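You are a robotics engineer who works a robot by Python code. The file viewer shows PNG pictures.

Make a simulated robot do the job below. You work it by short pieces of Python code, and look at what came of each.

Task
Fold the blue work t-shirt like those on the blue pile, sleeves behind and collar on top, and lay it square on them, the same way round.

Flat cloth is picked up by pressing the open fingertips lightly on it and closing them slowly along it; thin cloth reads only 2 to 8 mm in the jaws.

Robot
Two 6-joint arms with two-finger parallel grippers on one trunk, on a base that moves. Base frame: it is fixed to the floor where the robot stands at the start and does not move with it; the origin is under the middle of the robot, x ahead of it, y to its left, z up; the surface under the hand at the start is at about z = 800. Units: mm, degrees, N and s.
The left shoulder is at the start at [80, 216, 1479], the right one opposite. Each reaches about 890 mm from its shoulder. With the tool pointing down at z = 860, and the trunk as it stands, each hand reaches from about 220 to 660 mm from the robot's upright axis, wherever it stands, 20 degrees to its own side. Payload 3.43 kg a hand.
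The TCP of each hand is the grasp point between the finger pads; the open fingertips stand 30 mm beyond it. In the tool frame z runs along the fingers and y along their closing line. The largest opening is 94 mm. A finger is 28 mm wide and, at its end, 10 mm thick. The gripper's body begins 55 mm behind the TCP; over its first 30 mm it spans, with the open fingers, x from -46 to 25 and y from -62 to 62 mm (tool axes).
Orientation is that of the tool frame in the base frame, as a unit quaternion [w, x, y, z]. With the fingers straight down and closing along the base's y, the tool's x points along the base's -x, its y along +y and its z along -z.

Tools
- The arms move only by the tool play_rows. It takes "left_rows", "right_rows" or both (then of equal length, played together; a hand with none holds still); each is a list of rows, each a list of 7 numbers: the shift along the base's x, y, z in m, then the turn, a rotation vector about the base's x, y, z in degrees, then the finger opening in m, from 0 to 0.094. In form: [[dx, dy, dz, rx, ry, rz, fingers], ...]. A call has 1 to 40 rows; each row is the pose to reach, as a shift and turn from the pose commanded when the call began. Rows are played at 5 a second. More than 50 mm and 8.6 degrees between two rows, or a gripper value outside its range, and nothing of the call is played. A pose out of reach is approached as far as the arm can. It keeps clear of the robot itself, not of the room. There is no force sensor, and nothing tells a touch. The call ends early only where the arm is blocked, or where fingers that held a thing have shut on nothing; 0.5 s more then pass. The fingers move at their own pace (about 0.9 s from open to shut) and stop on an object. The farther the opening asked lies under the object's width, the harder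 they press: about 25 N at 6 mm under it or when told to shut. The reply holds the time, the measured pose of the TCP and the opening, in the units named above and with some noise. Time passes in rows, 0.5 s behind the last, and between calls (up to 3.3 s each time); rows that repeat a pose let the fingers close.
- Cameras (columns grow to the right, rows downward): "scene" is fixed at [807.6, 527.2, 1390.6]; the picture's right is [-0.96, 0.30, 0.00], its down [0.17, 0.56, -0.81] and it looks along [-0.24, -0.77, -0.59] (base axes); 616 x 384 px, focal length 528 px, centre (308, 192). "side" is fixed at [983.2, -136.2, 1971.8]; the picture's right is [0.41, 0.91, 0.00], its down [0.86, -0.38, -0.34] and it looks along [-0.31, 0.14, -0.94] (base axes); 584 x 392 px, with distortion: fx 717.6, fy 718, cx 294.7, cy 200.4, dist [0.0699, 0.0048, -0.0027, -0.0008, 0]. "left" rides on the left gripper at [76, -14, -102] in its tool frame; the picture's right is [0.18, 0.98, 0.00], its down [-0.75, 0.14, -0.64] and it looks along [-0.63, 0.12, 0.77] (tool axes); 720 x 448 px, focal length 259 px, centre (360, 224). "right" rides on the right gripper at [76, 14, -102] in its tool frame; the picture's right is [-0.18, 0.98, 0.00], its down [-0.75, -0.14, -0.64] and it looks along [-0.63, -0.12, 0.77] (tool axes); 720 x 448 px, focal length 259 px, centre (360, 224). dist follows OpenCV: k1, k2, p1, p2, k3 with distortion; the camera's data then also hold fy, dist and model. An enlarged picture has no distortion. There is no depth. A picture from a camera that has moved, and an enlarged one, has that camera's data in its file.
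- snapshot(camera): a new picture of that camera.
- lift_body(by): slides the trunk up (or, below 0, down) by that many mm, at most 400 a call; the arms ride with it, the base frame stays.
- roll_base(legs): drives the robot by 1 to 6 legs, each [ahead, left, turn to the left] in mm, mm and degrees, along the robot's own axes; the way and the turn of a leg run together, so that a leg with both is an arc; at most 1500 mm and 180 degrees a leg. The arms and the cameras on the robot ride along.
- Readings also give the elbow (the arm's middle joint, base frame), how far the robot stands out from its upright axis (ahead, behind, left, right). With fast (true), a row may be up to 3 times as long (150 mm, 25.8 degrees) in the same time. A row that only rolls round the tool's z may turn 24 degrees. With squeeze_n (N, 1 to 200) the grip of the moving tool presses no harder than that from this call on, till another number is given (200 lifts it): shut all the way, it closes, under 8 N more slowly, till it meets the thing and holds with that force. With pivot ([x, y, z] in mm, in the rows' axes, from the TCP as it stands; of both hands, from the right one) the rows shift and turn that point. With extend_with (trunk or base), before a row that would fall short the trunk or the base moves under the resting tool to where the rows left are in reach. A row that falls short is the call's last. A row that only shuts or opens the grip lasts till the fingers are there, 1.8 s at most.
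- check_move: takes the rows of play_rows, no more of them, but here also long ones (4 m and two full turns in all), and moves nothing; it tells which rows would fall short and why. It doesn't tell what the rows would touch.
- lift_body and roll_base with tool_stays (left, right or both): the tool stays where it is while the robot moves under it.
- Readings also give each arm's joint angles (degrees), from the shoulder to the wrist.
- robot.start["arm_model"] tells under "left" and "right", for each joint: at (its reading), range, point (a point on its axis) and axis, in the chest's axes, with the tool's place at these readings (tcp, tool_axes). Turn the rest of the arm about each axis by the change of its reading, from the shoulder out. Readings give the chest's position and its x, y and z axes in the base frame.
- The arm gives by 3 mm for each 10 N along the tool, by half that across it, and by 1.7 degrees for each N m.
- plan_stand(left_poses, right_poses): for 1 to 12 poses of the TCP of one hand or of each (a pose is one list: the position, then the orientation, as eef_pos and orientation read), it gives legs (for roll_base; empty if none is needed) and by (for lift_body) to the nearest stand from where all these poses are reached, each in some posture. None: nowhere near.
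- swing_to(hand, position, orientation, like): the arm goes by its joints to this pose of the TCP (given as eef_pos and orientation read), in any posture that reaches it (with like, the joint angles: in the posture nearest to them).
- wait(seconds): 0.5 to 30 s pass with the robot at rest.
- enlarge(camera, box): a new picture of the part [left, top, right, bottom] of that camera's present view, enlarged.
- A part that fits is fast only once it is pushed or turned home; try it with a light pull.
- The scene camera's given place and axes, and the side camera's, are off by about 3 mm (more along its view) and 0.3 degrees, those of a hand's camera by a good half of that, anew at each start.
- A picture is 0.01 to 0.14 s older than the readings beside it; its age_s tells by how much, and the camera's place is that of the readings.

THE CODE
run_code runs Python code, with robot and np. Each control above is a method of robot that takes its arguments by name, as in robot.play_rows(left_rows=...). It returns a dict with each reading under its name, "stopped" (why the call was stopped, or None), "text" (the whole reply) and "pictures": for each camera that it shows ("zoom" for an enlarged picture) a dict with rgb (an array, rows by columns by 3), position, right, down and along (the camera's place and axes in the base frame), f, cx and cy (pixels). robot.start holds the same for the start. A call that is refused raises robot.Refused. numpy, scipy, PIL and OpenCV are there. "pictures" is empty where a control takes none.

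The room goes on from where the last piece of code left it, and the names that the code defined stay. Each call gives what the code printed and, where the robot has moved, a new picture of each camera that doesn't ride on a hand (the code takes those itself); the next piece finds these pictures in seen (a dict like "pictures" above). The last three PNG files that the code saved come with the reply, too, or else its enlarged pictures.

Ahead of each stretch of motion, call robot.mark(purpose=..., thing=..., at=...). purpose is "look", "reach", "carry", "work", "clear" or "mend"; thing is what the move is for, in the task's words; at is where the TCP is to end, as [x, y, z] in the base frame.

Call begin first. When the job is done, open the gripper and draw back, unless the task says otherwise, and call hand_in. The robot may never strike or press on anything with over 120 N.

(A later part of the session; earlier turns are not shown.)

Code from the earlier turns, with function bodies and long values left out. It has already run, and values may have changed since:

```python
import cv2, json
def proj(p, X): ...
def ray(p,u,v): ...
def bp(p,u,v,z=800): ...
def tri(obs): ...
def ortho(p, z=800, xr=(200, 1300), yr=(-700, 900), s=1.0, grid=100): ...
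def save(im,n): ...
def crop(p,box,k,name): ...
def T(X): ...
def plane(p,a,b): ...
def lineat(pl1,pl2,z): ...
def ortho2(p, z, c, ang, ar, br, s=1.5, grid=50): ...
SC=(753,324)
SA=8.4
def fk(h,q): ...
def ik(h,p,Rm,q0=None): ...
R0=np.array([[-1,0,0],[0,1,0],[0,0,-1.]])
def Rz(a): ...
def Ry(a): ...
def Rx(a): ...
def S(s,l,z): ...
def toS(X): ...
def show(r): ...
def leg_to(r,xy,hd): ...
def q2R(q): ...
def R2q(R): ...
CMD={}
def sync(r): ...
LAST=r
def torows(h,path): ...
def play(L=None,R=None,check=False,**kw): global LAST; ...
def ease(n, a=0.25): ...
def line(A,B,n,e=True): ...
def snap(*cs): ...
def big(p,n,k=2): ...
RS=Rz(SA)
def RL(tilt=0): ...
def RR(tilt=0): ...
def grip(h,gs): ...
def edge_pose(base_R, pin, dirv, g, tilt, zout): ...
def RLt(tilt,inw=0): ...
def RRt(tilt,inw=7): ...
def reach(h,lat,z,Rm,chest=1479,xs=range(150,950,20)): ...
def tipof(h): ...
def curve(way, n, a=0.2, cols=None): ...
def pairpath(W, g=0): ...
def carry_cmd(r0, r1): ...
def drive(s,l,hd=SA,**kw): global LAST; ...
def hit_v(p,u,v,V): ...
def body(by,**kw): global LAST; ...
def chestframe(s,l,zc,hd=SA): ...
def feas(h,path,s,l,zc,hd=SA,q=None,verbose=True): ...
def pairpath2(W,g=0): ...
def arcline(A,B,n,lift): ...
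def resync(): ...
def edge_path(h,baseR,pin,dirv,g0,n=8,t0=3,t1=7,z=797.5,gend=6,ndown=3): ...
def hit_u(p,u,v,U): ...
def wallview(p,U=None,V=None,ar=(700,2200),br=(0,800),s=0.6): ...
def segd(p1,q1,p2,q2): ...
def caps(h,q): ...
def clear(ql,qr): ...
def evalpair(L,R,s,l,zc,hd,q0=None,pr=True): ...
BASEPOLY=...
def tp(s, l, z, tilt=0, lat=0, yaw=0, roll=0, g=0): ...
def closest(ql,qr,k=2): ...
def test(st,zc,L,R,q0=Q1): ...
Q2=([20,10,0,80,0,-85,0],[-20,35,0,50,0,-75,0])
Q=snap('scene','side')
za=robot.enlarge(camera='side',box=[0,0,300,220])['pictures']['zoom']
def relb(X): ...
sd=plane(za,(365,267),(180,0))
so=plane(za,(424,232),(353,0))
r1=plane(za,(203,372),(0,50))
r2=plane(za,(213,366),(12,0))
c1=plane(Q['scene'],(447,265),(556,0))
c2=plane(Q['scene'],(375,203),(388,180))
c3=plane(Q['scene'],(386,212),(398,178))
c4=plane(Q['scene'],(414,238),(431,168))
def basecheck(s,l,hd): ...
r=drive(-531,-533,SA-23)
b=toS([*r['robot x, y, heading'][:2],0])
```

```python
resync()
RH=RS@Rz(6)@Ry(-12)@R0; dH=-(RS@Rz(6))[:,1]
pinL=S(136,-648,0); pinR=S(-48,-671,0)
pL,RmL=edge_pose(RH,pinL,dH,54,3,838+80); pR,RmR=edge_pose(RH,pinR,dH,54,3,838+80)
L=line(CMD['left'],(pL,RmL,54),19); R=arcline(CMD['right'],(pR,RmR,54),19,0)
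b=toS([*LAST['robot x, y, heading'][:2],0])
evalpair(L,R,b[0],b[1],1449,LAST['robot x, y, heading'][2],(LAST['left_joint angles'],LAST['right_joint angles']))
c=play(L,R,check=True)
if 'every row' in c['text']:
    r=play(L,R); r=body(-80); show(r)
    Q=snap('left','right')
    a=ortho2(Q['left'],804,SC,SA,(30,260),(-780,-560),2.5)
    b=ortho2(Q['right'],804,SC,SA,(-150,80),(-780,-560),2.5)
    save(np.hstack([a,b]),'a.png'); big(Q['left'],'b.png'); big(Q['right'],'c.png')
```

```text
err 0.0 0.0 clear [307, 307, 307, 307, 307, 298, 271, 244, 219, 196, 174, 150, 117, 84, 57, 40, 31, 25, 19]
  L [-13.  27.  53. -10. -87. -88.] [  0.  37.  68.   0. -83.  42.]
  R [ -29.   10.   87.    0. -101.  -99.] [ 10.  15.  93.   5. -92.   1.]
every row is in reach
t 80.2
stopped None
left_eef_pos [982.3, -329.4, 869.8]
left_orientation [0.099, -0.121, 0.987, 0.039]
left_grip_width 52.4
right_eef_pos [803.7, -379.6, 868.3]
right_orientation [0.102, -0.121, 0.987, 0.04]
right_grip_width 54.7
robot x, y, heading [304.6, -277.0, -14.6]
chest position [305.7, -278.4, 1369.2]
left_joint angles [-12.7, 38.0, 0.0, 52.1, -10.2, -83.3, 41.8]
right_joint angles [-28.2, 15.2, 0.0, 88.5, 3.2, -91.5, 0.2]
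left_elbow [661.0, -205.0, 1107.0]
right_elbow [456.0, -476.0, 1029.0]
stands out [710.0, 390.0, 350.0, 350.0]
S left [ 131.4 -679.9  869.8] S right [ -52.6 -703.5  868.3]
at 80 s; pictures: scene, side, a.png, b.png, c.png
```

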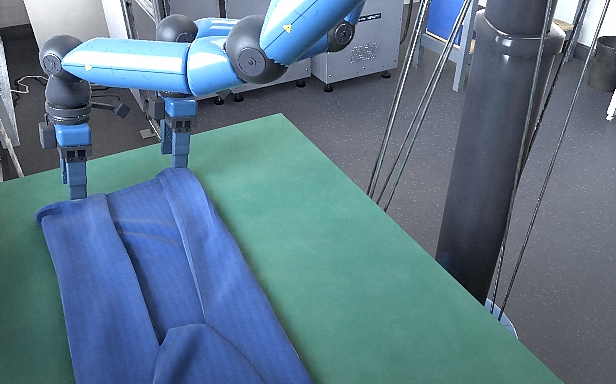

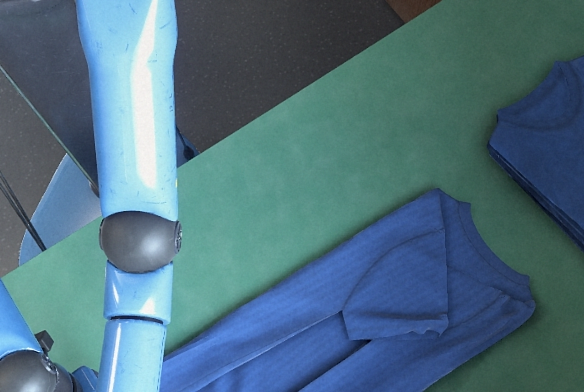

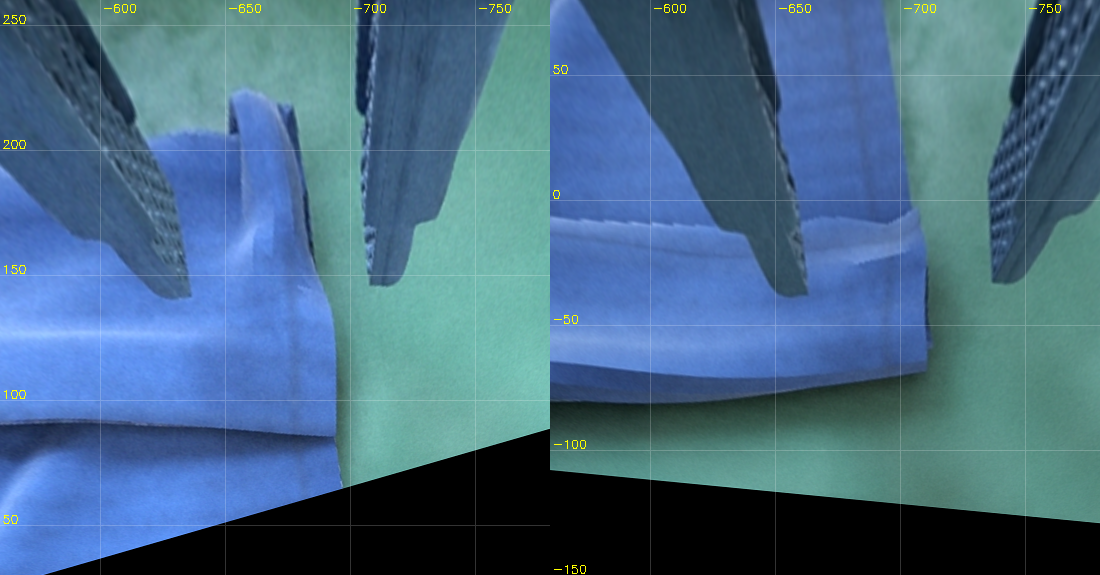

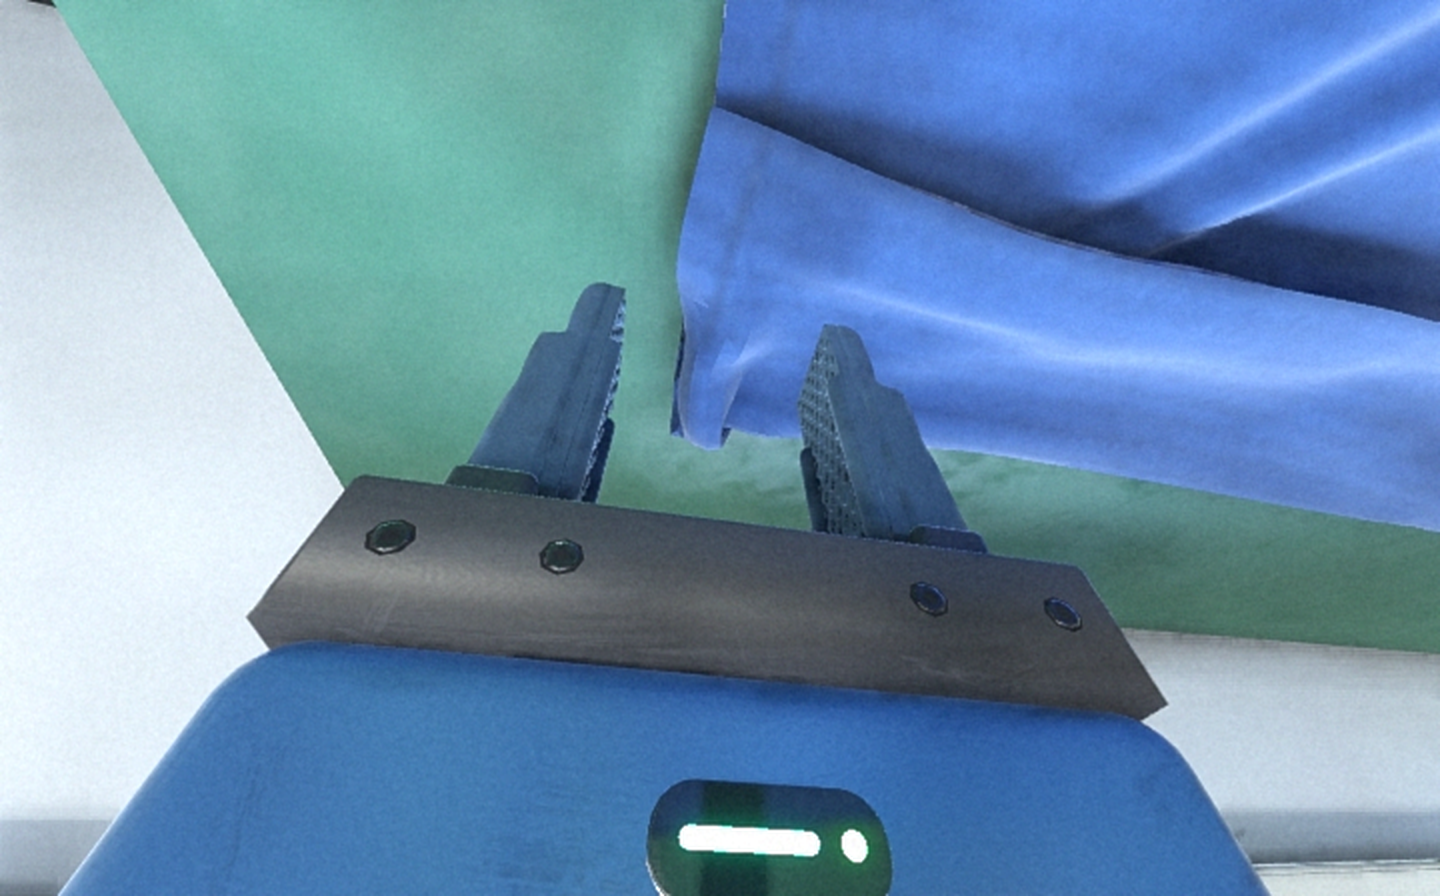

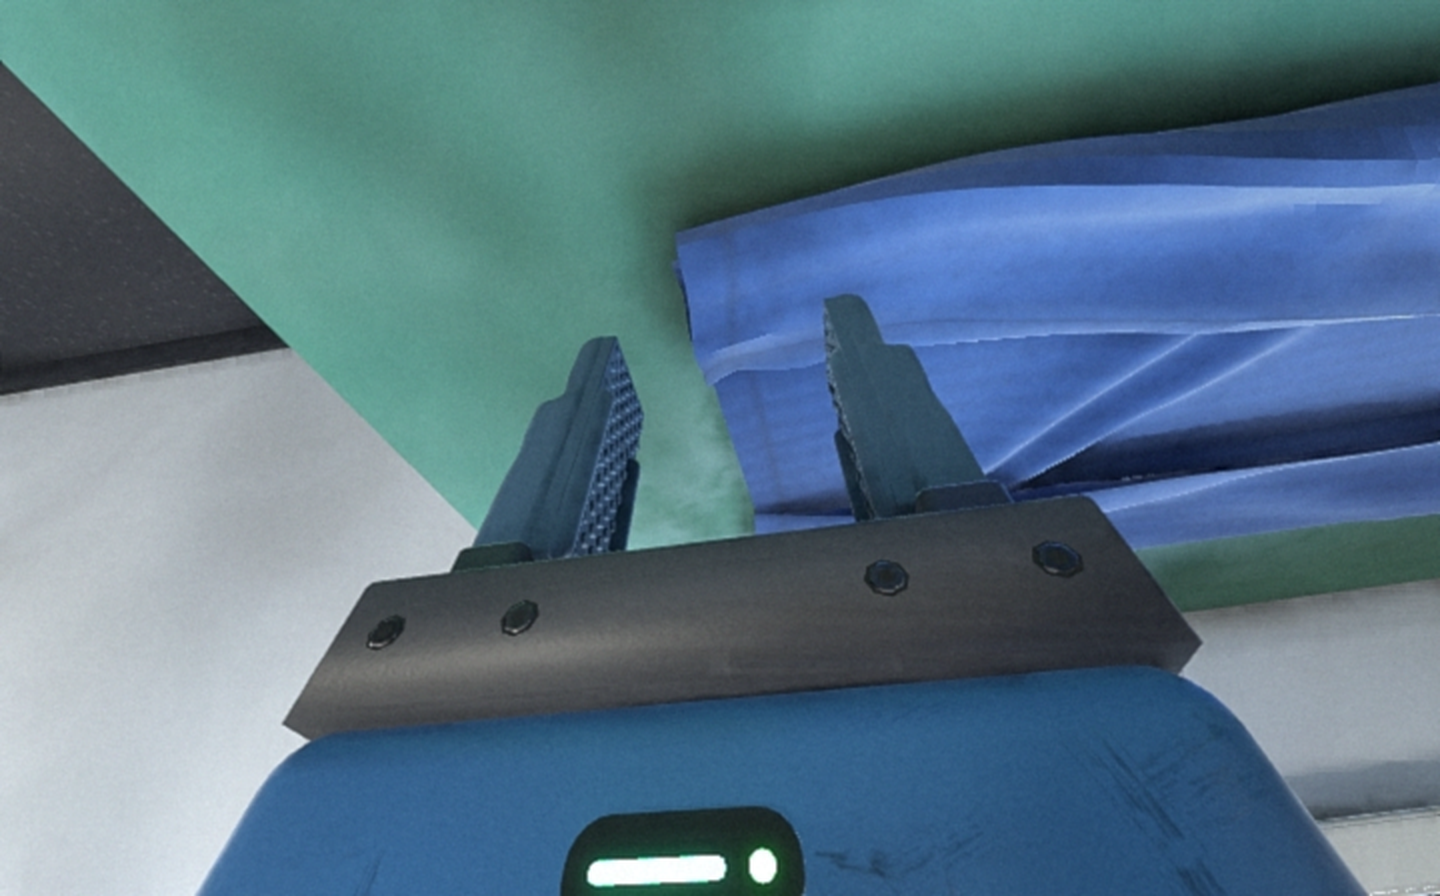

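```python
resync()
pinL=S(139,-651,0); pinR=S(-46,-671,0)
L=edge_path('left',RH,pinL,dH,50,n=9,t0=4,t1=8,z=800,gend=8,ndown=4); R=edge_path('right',RH,pinR,dH,50,n=9,t0=4,t1=8,z=800,gend=8,ndown=4)
c=play(L,R,check=True)
if 'every row' in c['text']:
    r=play(L,R); show(r); print([ (CMD[h][0]-r[h+'_eef_pos']).round(1) for h in CMD])
    Q=snap('left','right'); big(Q['left'],'a.png'); big(Q['right'],'b.png')
    z3=robot.enlarge(camera='scene',box=[20,140,230,250])['pictures']['zoom']; save(z3['rgb'],'c.png')
```

```text
every row is in reach
t 83.8
stopped None
left_eef_pos [982.8, -312.2, 834.8]
left_orientation [0.096, -0.119, 0.985, 0.08]
left_grip_width 3.9
right_eef_pos [802.2, -356.4, 834.5]
right_orientation [0.098, -0.119, 0.985, 0.079]
right_grip_width 6.3
robot x, y, heading [304.5, -277.0, -14.6]
chest position [303.4, -279.4, 1369.2]
left_joint angles [-12.3, 41.3, 0.0, 39.3, -14.0, -76.8, 43.3]
right_joint angles [-29.1, 15.8, 0.0, 81.2, 7.5, -84.7, 1.0]
left_elbow [675.0, -210.0, 1121.0]
right_elbow [459.0, -473.0, 1031.0]
stands out [700.0, 390.0, 350.0, 350.0]
S left [ 134.4 -662.9  834.8] S right [ -50.7 -680.3  834.5]
[array([-1.2,  3.1, -5.2]), array([-0.7,  0.5, -4.9])]
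at 84 s; pictures: scene, side, a.png, b.png, c.png
```

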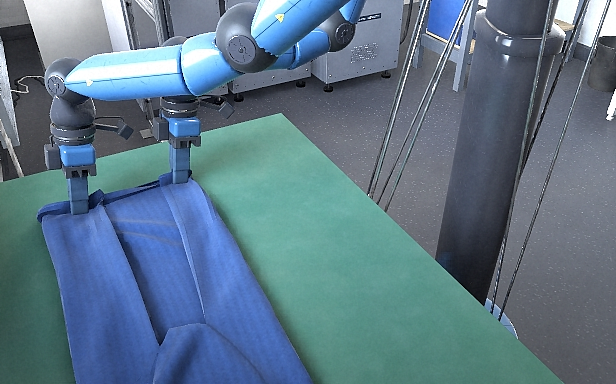

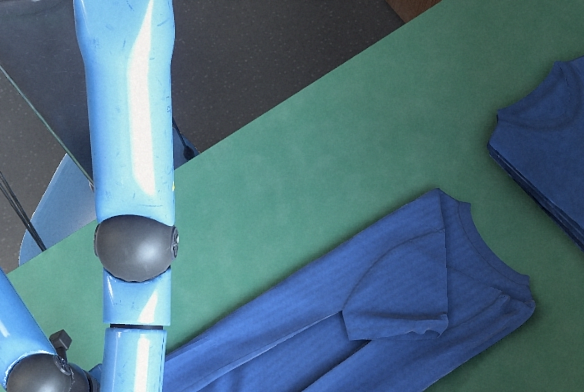

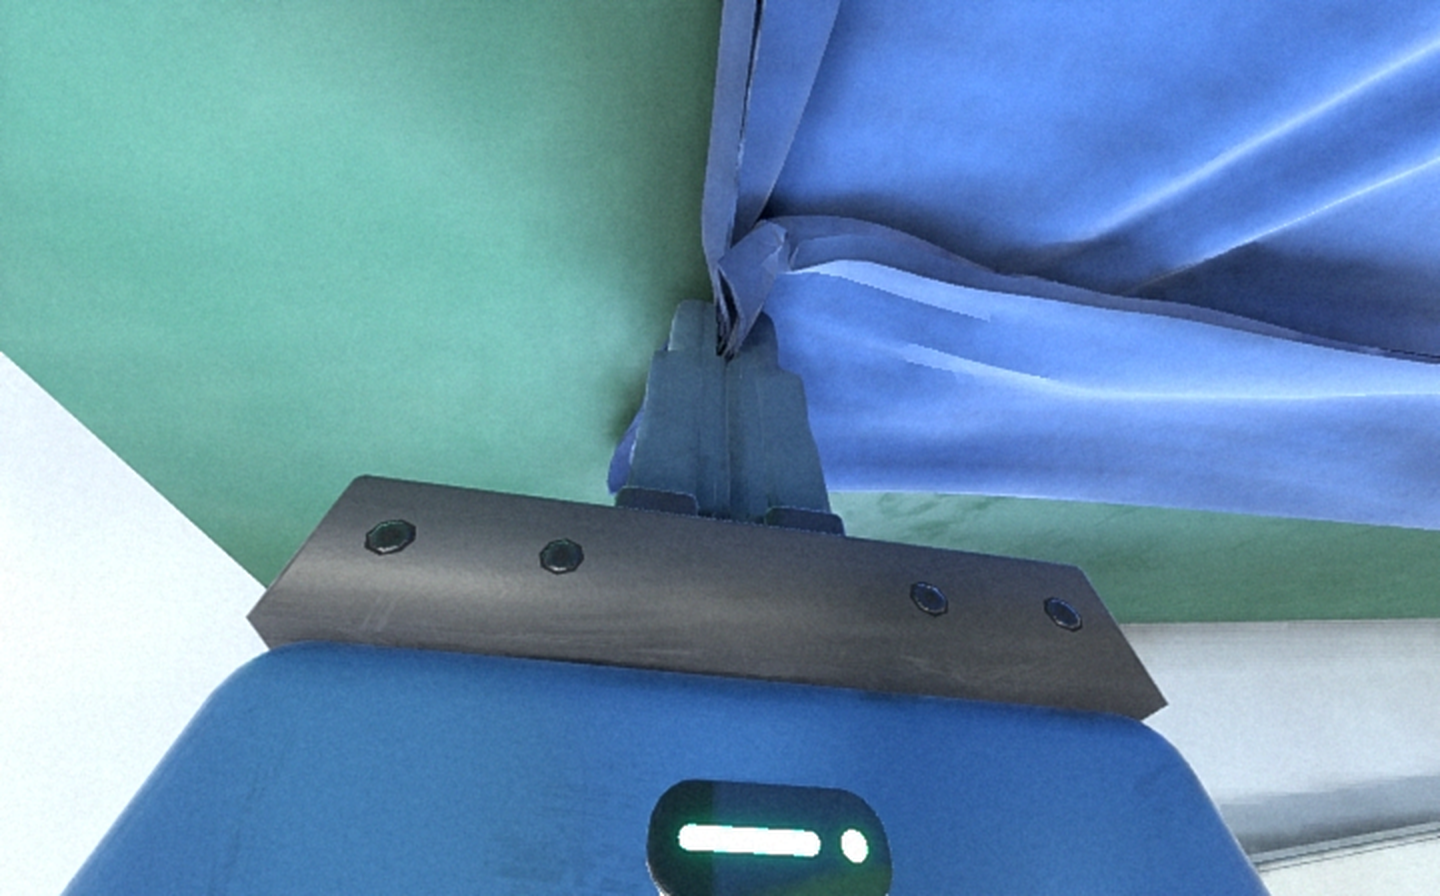

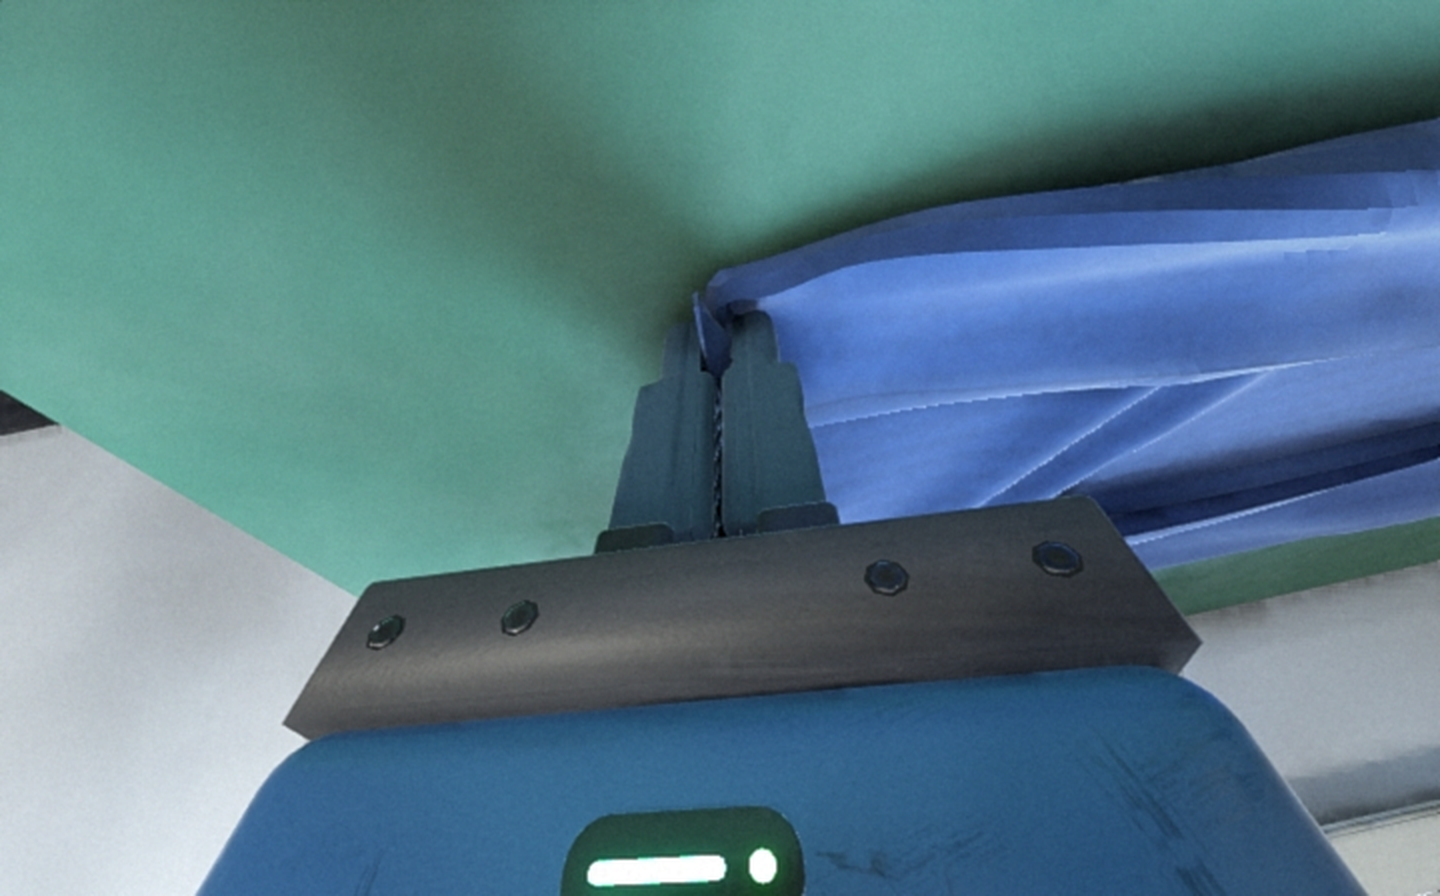

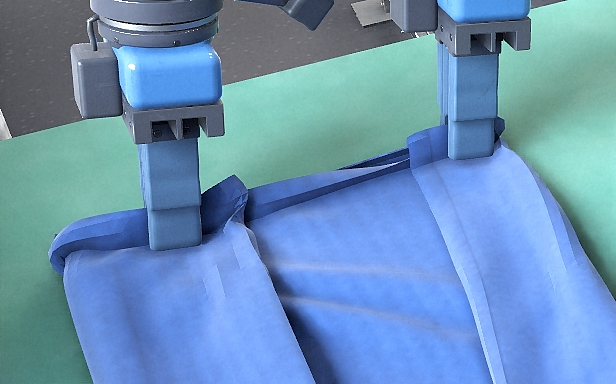

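```python
def twopath(WL,WR,n,a=0.2):
    W=curve(np.hstack([np.array(WL,float),np.array(WR,float)]),n,a,cols=[0,1,2,6,7,8])
    return [tp(*w[:6]) for w in W],[tp(*w[6:]) for w in W]
def here():
    b=toS([*LAST['robot x, y, heading'][:2],0]); return b[0],b[1],LAST['chest position'][2],LAST['robot x, y, heading'][2],(LAST['left_joint angles'],LAST['right_joint angles'])
tl,tr=toS(tipof('left')),toS(tipof('right')); print(tl,tr,np.linalg.norm(tl-tr))
L,R=twopath([[tl[0],tl[1],tl[2],12,8,7],[139,-642,840,13,3,6],[137,-603,910,17,-9,4],[134,-550,1000,24,-22,1]],
            [[tr[0],tr[1],tr[2],12,8,7],[-46.5,-660,840,15,8,6],[-49,-616,910,21,8,4],[-52.5,-556,1000,30,8,1]],11)
evalpair(L,R,*here())
c=play(L,R,check=True)
robot.mark(purpose='work',thing='blue work t-shirt: fold the hem up to the shoulders',at=[float(v) for v in tp(124,-83,828,12,-38)[0]])
if 'every row' in c['text']:
    r=play(L,R); show(r)
```

```text
[ 139.4 -654.9  800.6] [ -45.6 -674.9  800.6] 186.07794065928394
err 0.0 0.0 clear [21, 26, 31, 26, 21, 18, 17, 17, 18, 19, 20]
  L [-12.  19.  44. -14. -98.  16.] [  9.  39. 108.  16. -79.  44.]
  R [-47.  14.  82.  -4. -98.  -1.] [-29.  17. 112.   8. -85.  19.]
every row is in reach
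t 86.3
stopped None
left_eef_pos [952.2, -191.4, 1025.3]
left_orientation [0.218, -0.039, 0.961, -0.167]
left_grip_width 3.6
right_eef_pos [767.8, -239.0, 1025.2]
right_orientation [0.252, -0.097, 0.959, 0.087]
right_grip_width 5.0
robot x, y, heading [304.5, -277.0, -14.6]
chest position [305.4, -278.1, 1369.1]
left_joint angles [9.2, 18.9, 0.0, 108.0, 15.4, -98.2, 16.1]
right_joint angles [-47.6, 16.5, 0.0, 112.1, -4.2, -97.9, 19.8]
left_elbow [588.0, -104.0, 1038.0]
right_elbow [445.0, -432.0, 1032.0]
stands out [630.0, 390.0, 350.0, 350.0]
S left [ 121.8 -539.  1025.3] S right [ -67.6 -559.1 1025.2]
at 86 s; pictures: scene, side
```

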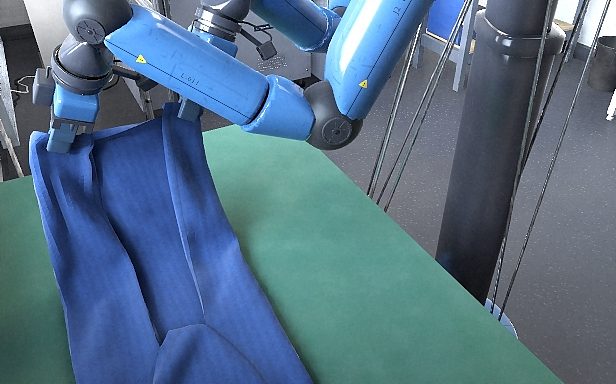

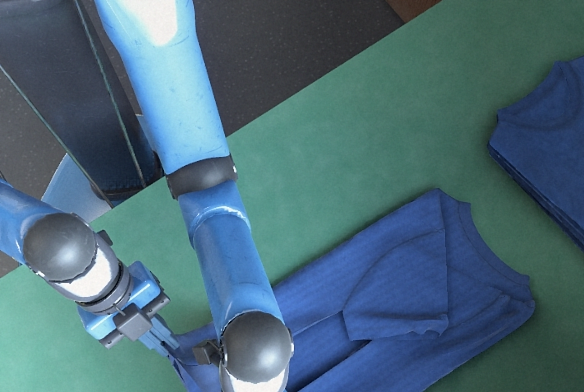

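```python
r=drive(-542,-243,SA-23); show(r); print(r.get('cut short'))
Q=snap('scene','side','left','right')
save(ortho2(Q['side'],806,SC,SA,(-250,280),(-780,100),1.5),'a.png')
big(Q['left'],'b.png'); big(Q['right'],'c.png')
```

```text
base in S [-541.6 -245.3    0. ] cmd-meas [array([ 1.4, -1.5,  0.4]), array([ 1.2, -1.4,  0.5])]
t 89.3
stopped None
left_eef_pos [900.2, 88.3, 1025.0]
left_orientation [0.22, -0.04, 0.96, -0.168]
left_grip_width 3.6
right_eef_pos [715.7, 39.5, 1025.2]
right_orientation [0.251, -0.097, 0.959, 0.088]
right_grip_width 5.0
robot x, y, heading [253.0, 2.2, -14.7]
chest position [253.4, 0.7, 1369.1]
left_joint angles [9.3, 18.8, 0.0, 108.1, 15.6, -97.9, 16.1]
right_joint angles [-47.5, 16.5, 0.0, 112.1, -4.1, -97.9, 19.7]
left_elbow [535.0, 177.0, 1038.0]
right_elbow [392.0, -151.0, 1032.0]
stands out [630.0, 350.0, 330.0, 380.0]
S left [ 111.2 -254.7 1025. ] S right [ -78.5 -276.  1025.2]
None
at 90 s; pictures: scene, side, a.png, b.png, c.png
```

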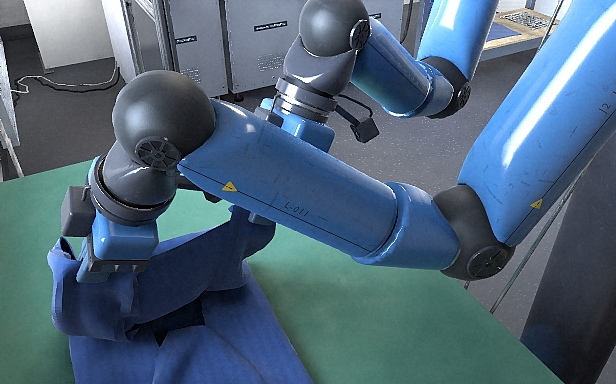

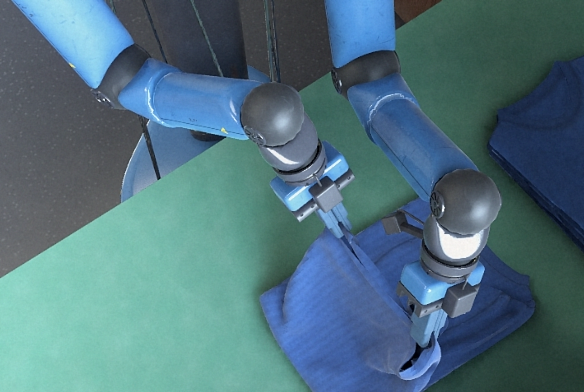

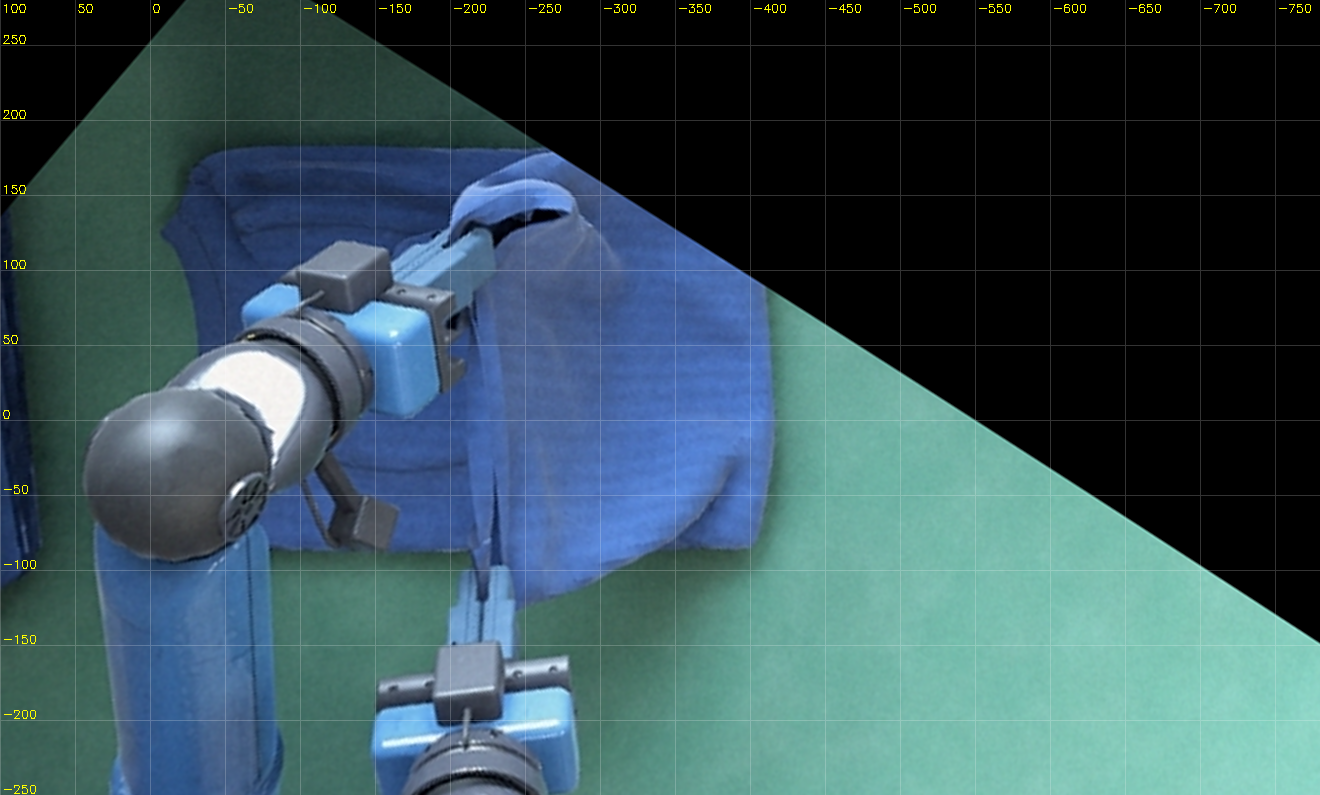

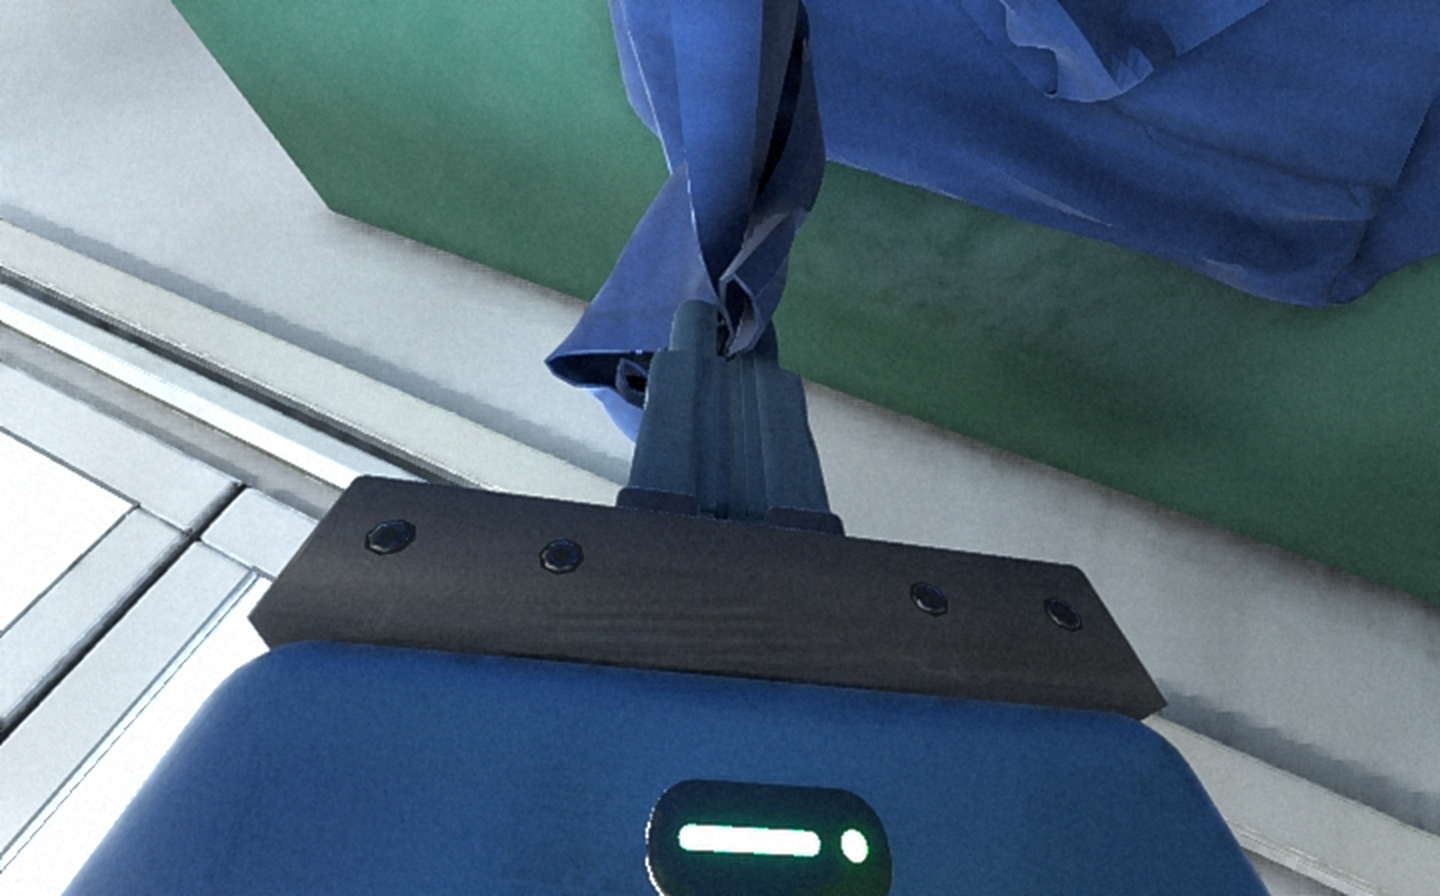

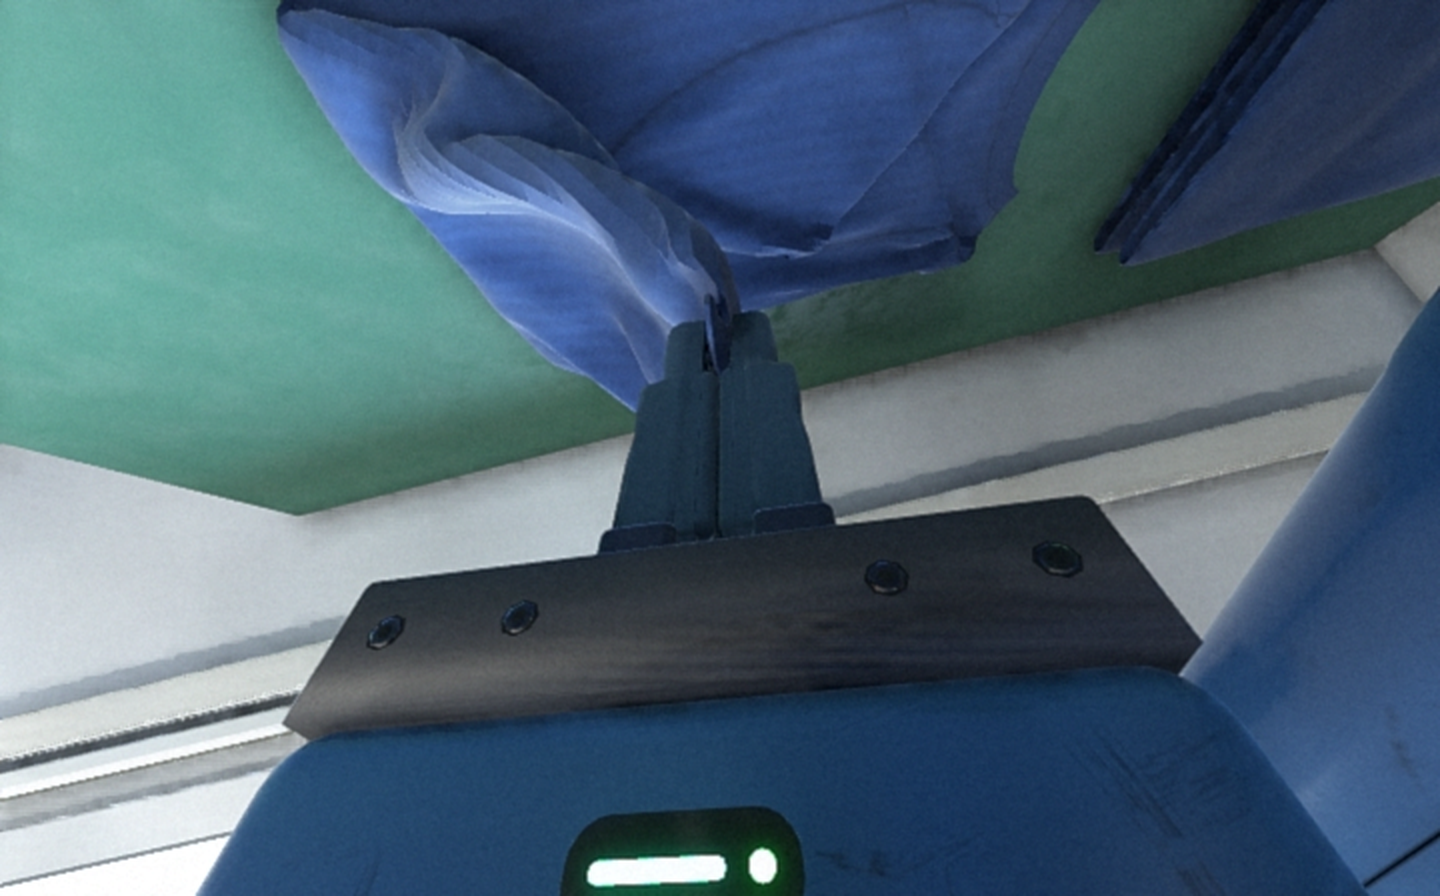

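```python
print(toS(tipof('left')),toS(tipof('right')))
print([basecheck(-542+(24)*t,-245+175*t,SA-23+23*t) for t in (0,.5,1)])
r=drive(-519,-70,SA,tool_stays='both'); show(r); print(r.get('cut short'))
```

```text
[ 123.8 -267.4 1000. ] [ -62.7 -273.1 1000. ]
['leg R 241, leg L 438, stays 28, wall 461, u,v [248.7 -44.1]', 'leg R 320, leg L 338, stays 29, wall 366, u,v [264.1  42.9]', 'leg R 435, leg L 220, stays 24, wall 265, u,v [279.4 129.9]']
base in S [-520.5  -71.6    0. ] cmd-meas [array([ 1. , -2.8,  0.7]), array([ 0.5, -3.6,  0.4])]
t 94.3
stopped None
left_eef_pos [900.6, 89.6, 1024.7]
left_orientation [0.219, -0.041, 0.96, -0.168]
left_grip_width 3.6
right_eef_pos [716.4, 41.7, 1025.3]
right_orientation [0.251, -0.097, 0.959, 0.086]
right_grip_width 5.0
robot x, y, heading [248.5, 177.1, 8.3]
chest position [250.3, 179.0, 1369.1]
left_joint angles [-34.6, 40.5, 0.0, 70.9, 4.8, -79.7, 31.5]
right_joint angles [4.1, -4.5, 0.0, 139.1, 10.5, -105.2, -1.6]
left_elbow [533.0, 289.0, 1118.0]
right_elbow [369.0, -21.0, 1005.0]
stands out [660.0, 370.0, 360.0, 360.0]
S left [ 111.8 -253.4 1024.7] S right [ -77.4 -273.9 1025.3]
None
at 94 s; pictures: scene, side
```

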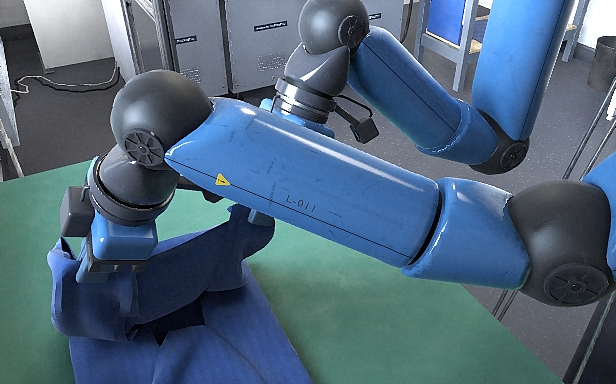

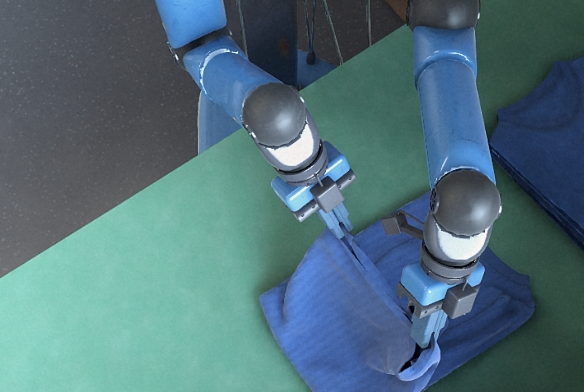

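```python
resync()
tl,tr=toS(tipof('left')),toS(tipof('right')); print(tl,tr)
L,R=twopath([[tl[0],tl[1],tl[2],24,-22,1],[124,-185,935,18,-30,0],[123,-120,868,13,-37,0],[123,-84,829,11,-42,0]],
            [[tr[0],tr[1],tr[2],30,8,1],[-62,-187,935,24,0,0],[-63,-121,868,19,-9,0],[-63,-85,827,16,-16,0]],13)
evalpair(L,R,*here())
c=play(L,R,check=True)
if 'every row' in c['text']:
    r=play(L,R); show(r)
    Q=snap('scene','side','left','right')
    save(ortho2(Q['side'],812,SC,SA,(-200,280),(-500,100),2),'a.png')
    big(Q['left'],'b.png'); big(Q['right'],'c.png')
```

```text
[ 123.3 -264.4  999.3] [ -62.7 -269.6  999.5]
err 0.0 0.0 clear [47, 46, 46, 46, 45, 45, 44, 44, 43, 42, 26, 13, 8]
  L [-33.  31.  49.   6. -80.  -8.] [ -7.  40.  73.  43. -70.  30.]
  R [ -40.   -5.   92.  -23. -104.   -0.] [  2.   9. 138.   9. -99.  38.]
every row is in reach
t 97.5
stopped None
left_eef_pos [878.9, 278.7, 851.4]
left_orientation [0.116, -0.036, 0.93, -0.348]
left_grip_width 3.6
right_eef_pos [693.7, 238.4, 855.0]
right_orientation [0.15, -0.054, 0.979, -0.128]
right_grip_width 4.9
robot x, y, heading [248.5, 177.1, 8.3]
chest position [249.8, 179.5, 1369.2]
left_joint angles [-8.0, 32.0, 0.0, 50.2, 42.8, -70.7, -6.7]
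right_joint angles [-40.3, 8.7, 0.0, 92.9, -23.0, -99.2, 38.3]
left_elbow [520.0, 407.0, 1082.0]
right_elbow [421.0, 47.0, 1017.0]
stands out [680.0, 370.0, 360.0, 360.0]
S left [117.9 -63.2 851.4] S right [-71.2 -76.  855. ]
at 98 s; pictures: scene, side, a.png, b.png, c.png
```

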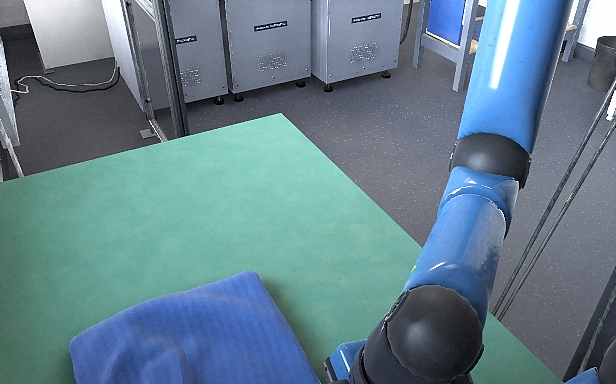

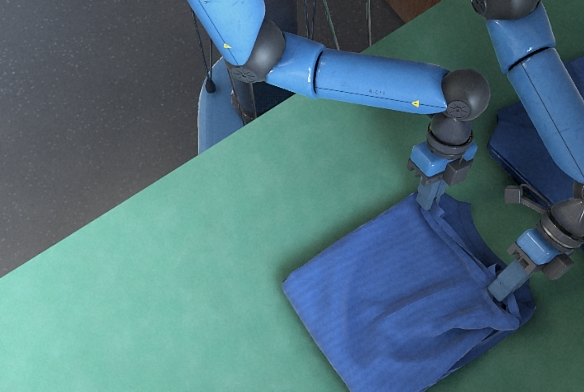

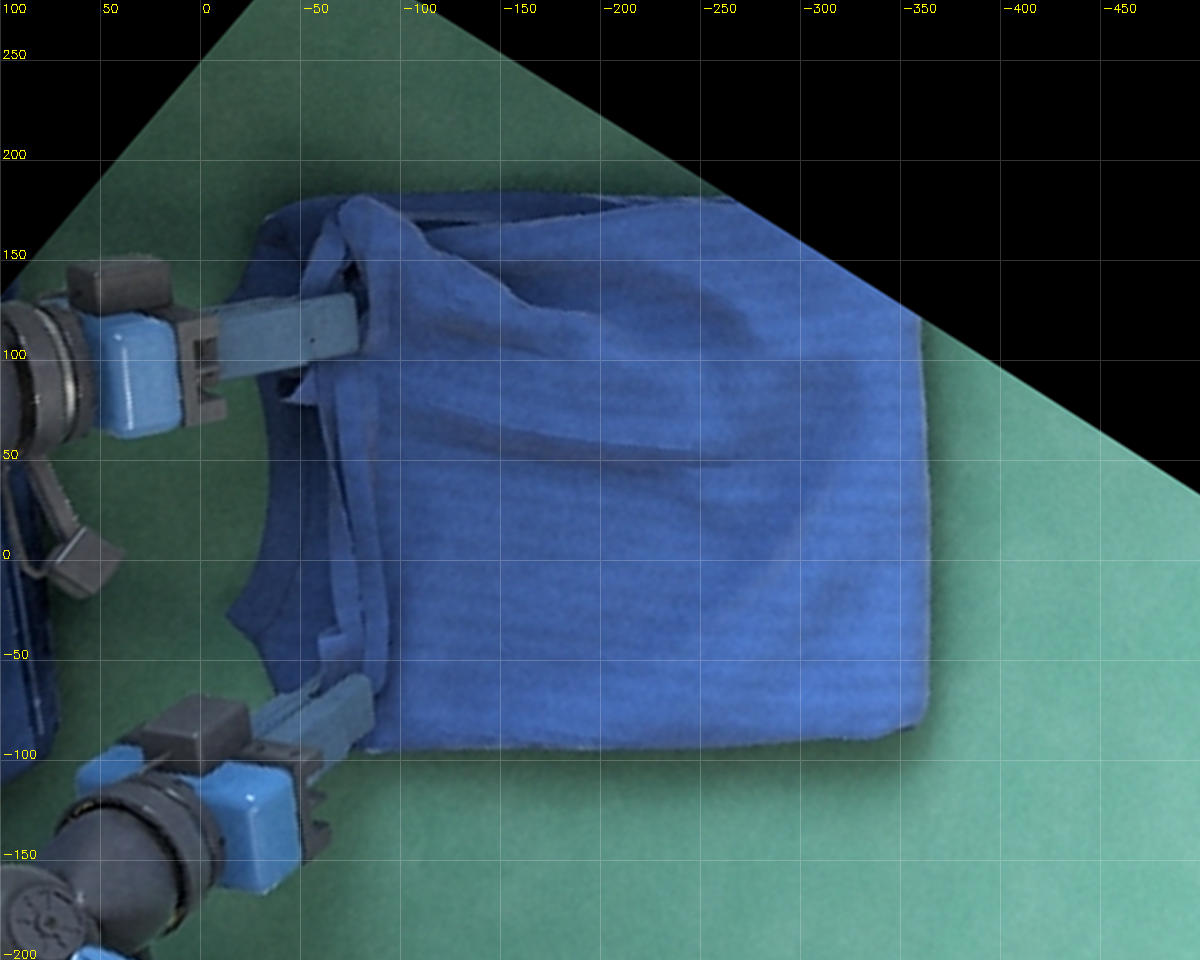

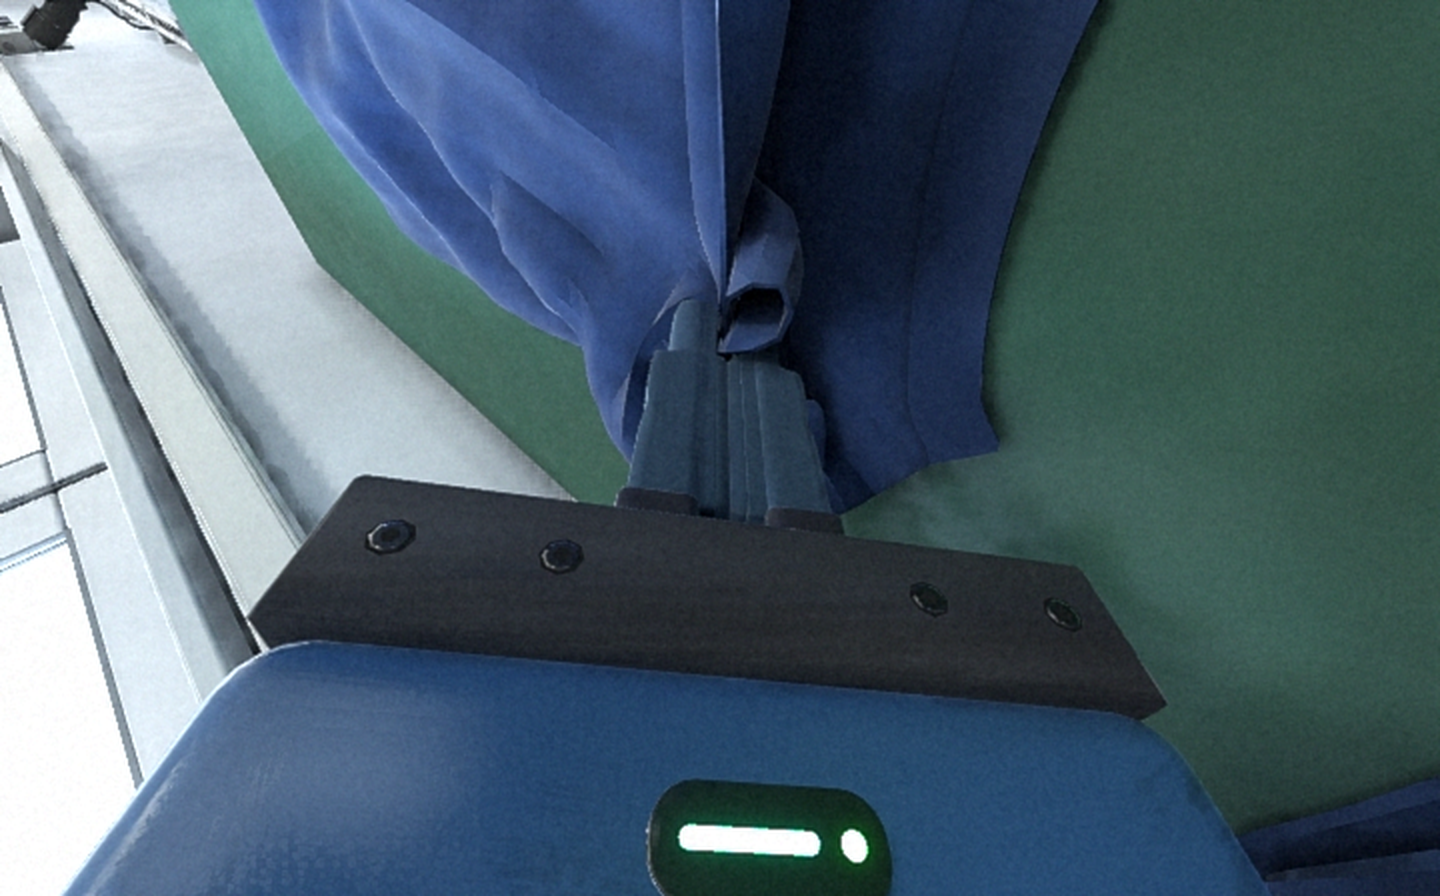

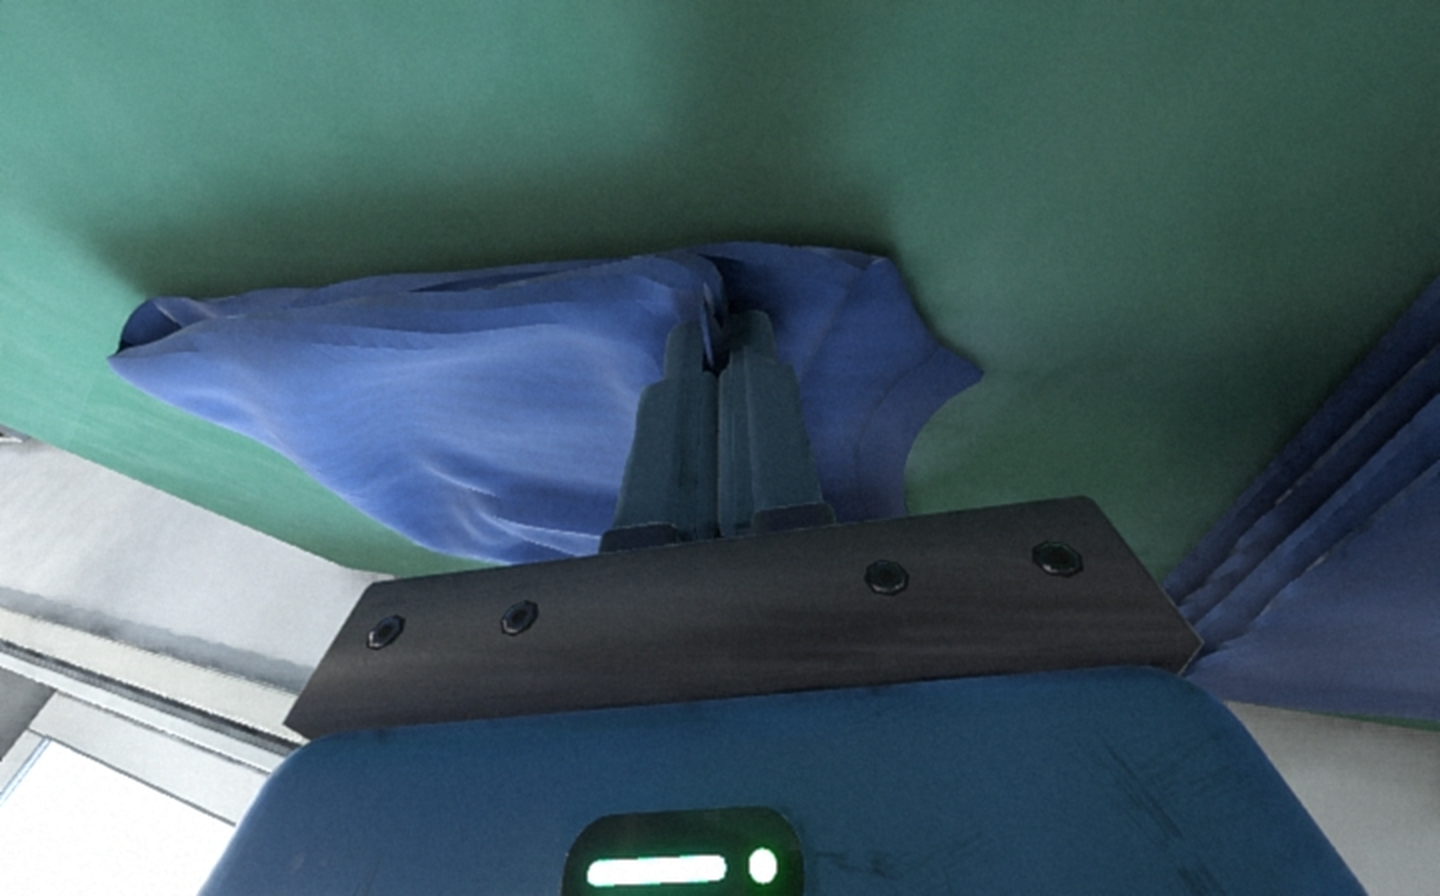

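```python
L=[tp(123,-83,833,11,-42,0,g=18),tp(123,-80,835,11,-40,0,g=22),tp(124,-62,834,11,-37,0,g=22),tp(125,-42,832,11,-34,0,g=22),tp(126,-24,838,11,-32,0,g=26),tp(126,-8,862,11,-28,0,g=36),tp(120,4,890,11,-24,0,g=48)]
R=[tp(-63,-85,828,16,-16,0,g=18),tp(-63,-82,828,16,-13,0,g=22),tp(-63,-64,826,16,-7,0,g=22),tp(-63,-45,824,16,-1,0,g=22),tp(-63,-32,830,16,3,0,g=26),tp(-63,-32,858,16,4,0,g=36),tp(-60,-50,888,15,2,0,g=48)]
evalpair(L,R,*here())
c=play(L,R,check=True)
robot.mark(purpose='clear',thing='hem of the blue work t-shirt',at=[float(v) for v in L[-1][0]])
if 'every row' in c['text']:
    r=play(L,R); show(r)
    Q=snap('scene','side','left','right')
    save(ortho2(Q['side'],812,SC,SA,(-200,280),(-500,100),2),'a.png')
    big(Q['left'],'b.png'); big(Q['right'],'c.png')
```

```text
err 0.0 0.0 clear [8, 16, 27, 39, 49, 52, 50]
  L [ -8.  28.  50.  23. -90.  -7.] [ -4.  32.  75.  43. -71.   5.]
  R [ -40.    7.   92.  -23. -101.   33.] [-36.   9. 106.  -6. -90.  38.]
every row is in reach
t 99.9
stopped None
left_eef_pos [863.4, 356.9, 917.5]
left_orientation [0.109, -0.051, 0.972, -0.201]
left_grip_width 47.6
right_eef_pos [692.7, 263.8, 917.5]
right_orientation [0.129, -0.074, 0.989, 0.028]
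right_grip_width 47.9
robot x, y, heading [248.5, 177.1, 8.3]
chest position [249.5, 179.4, 1369.2]
left_joint angles [-5.2, 27.9, 0.0, 75.0, 23.1, -89.8, 5.3]
right_joint angles [-35.4, 7.9, 0.0, 107.0, -7.1, -101.3, 33.2]
left_elbow [499.0, 416.0, 1066.0]
right_elbow [423.0, 38.0, 1015.0]
stands out [670.0, 370.0, 360.0, 360.0]
S left [114.   16.4 917.5] S right [-68.4 -50.7 917.5]
at 100 s; pictures: scene, side, a.png, b.png, c.png
```

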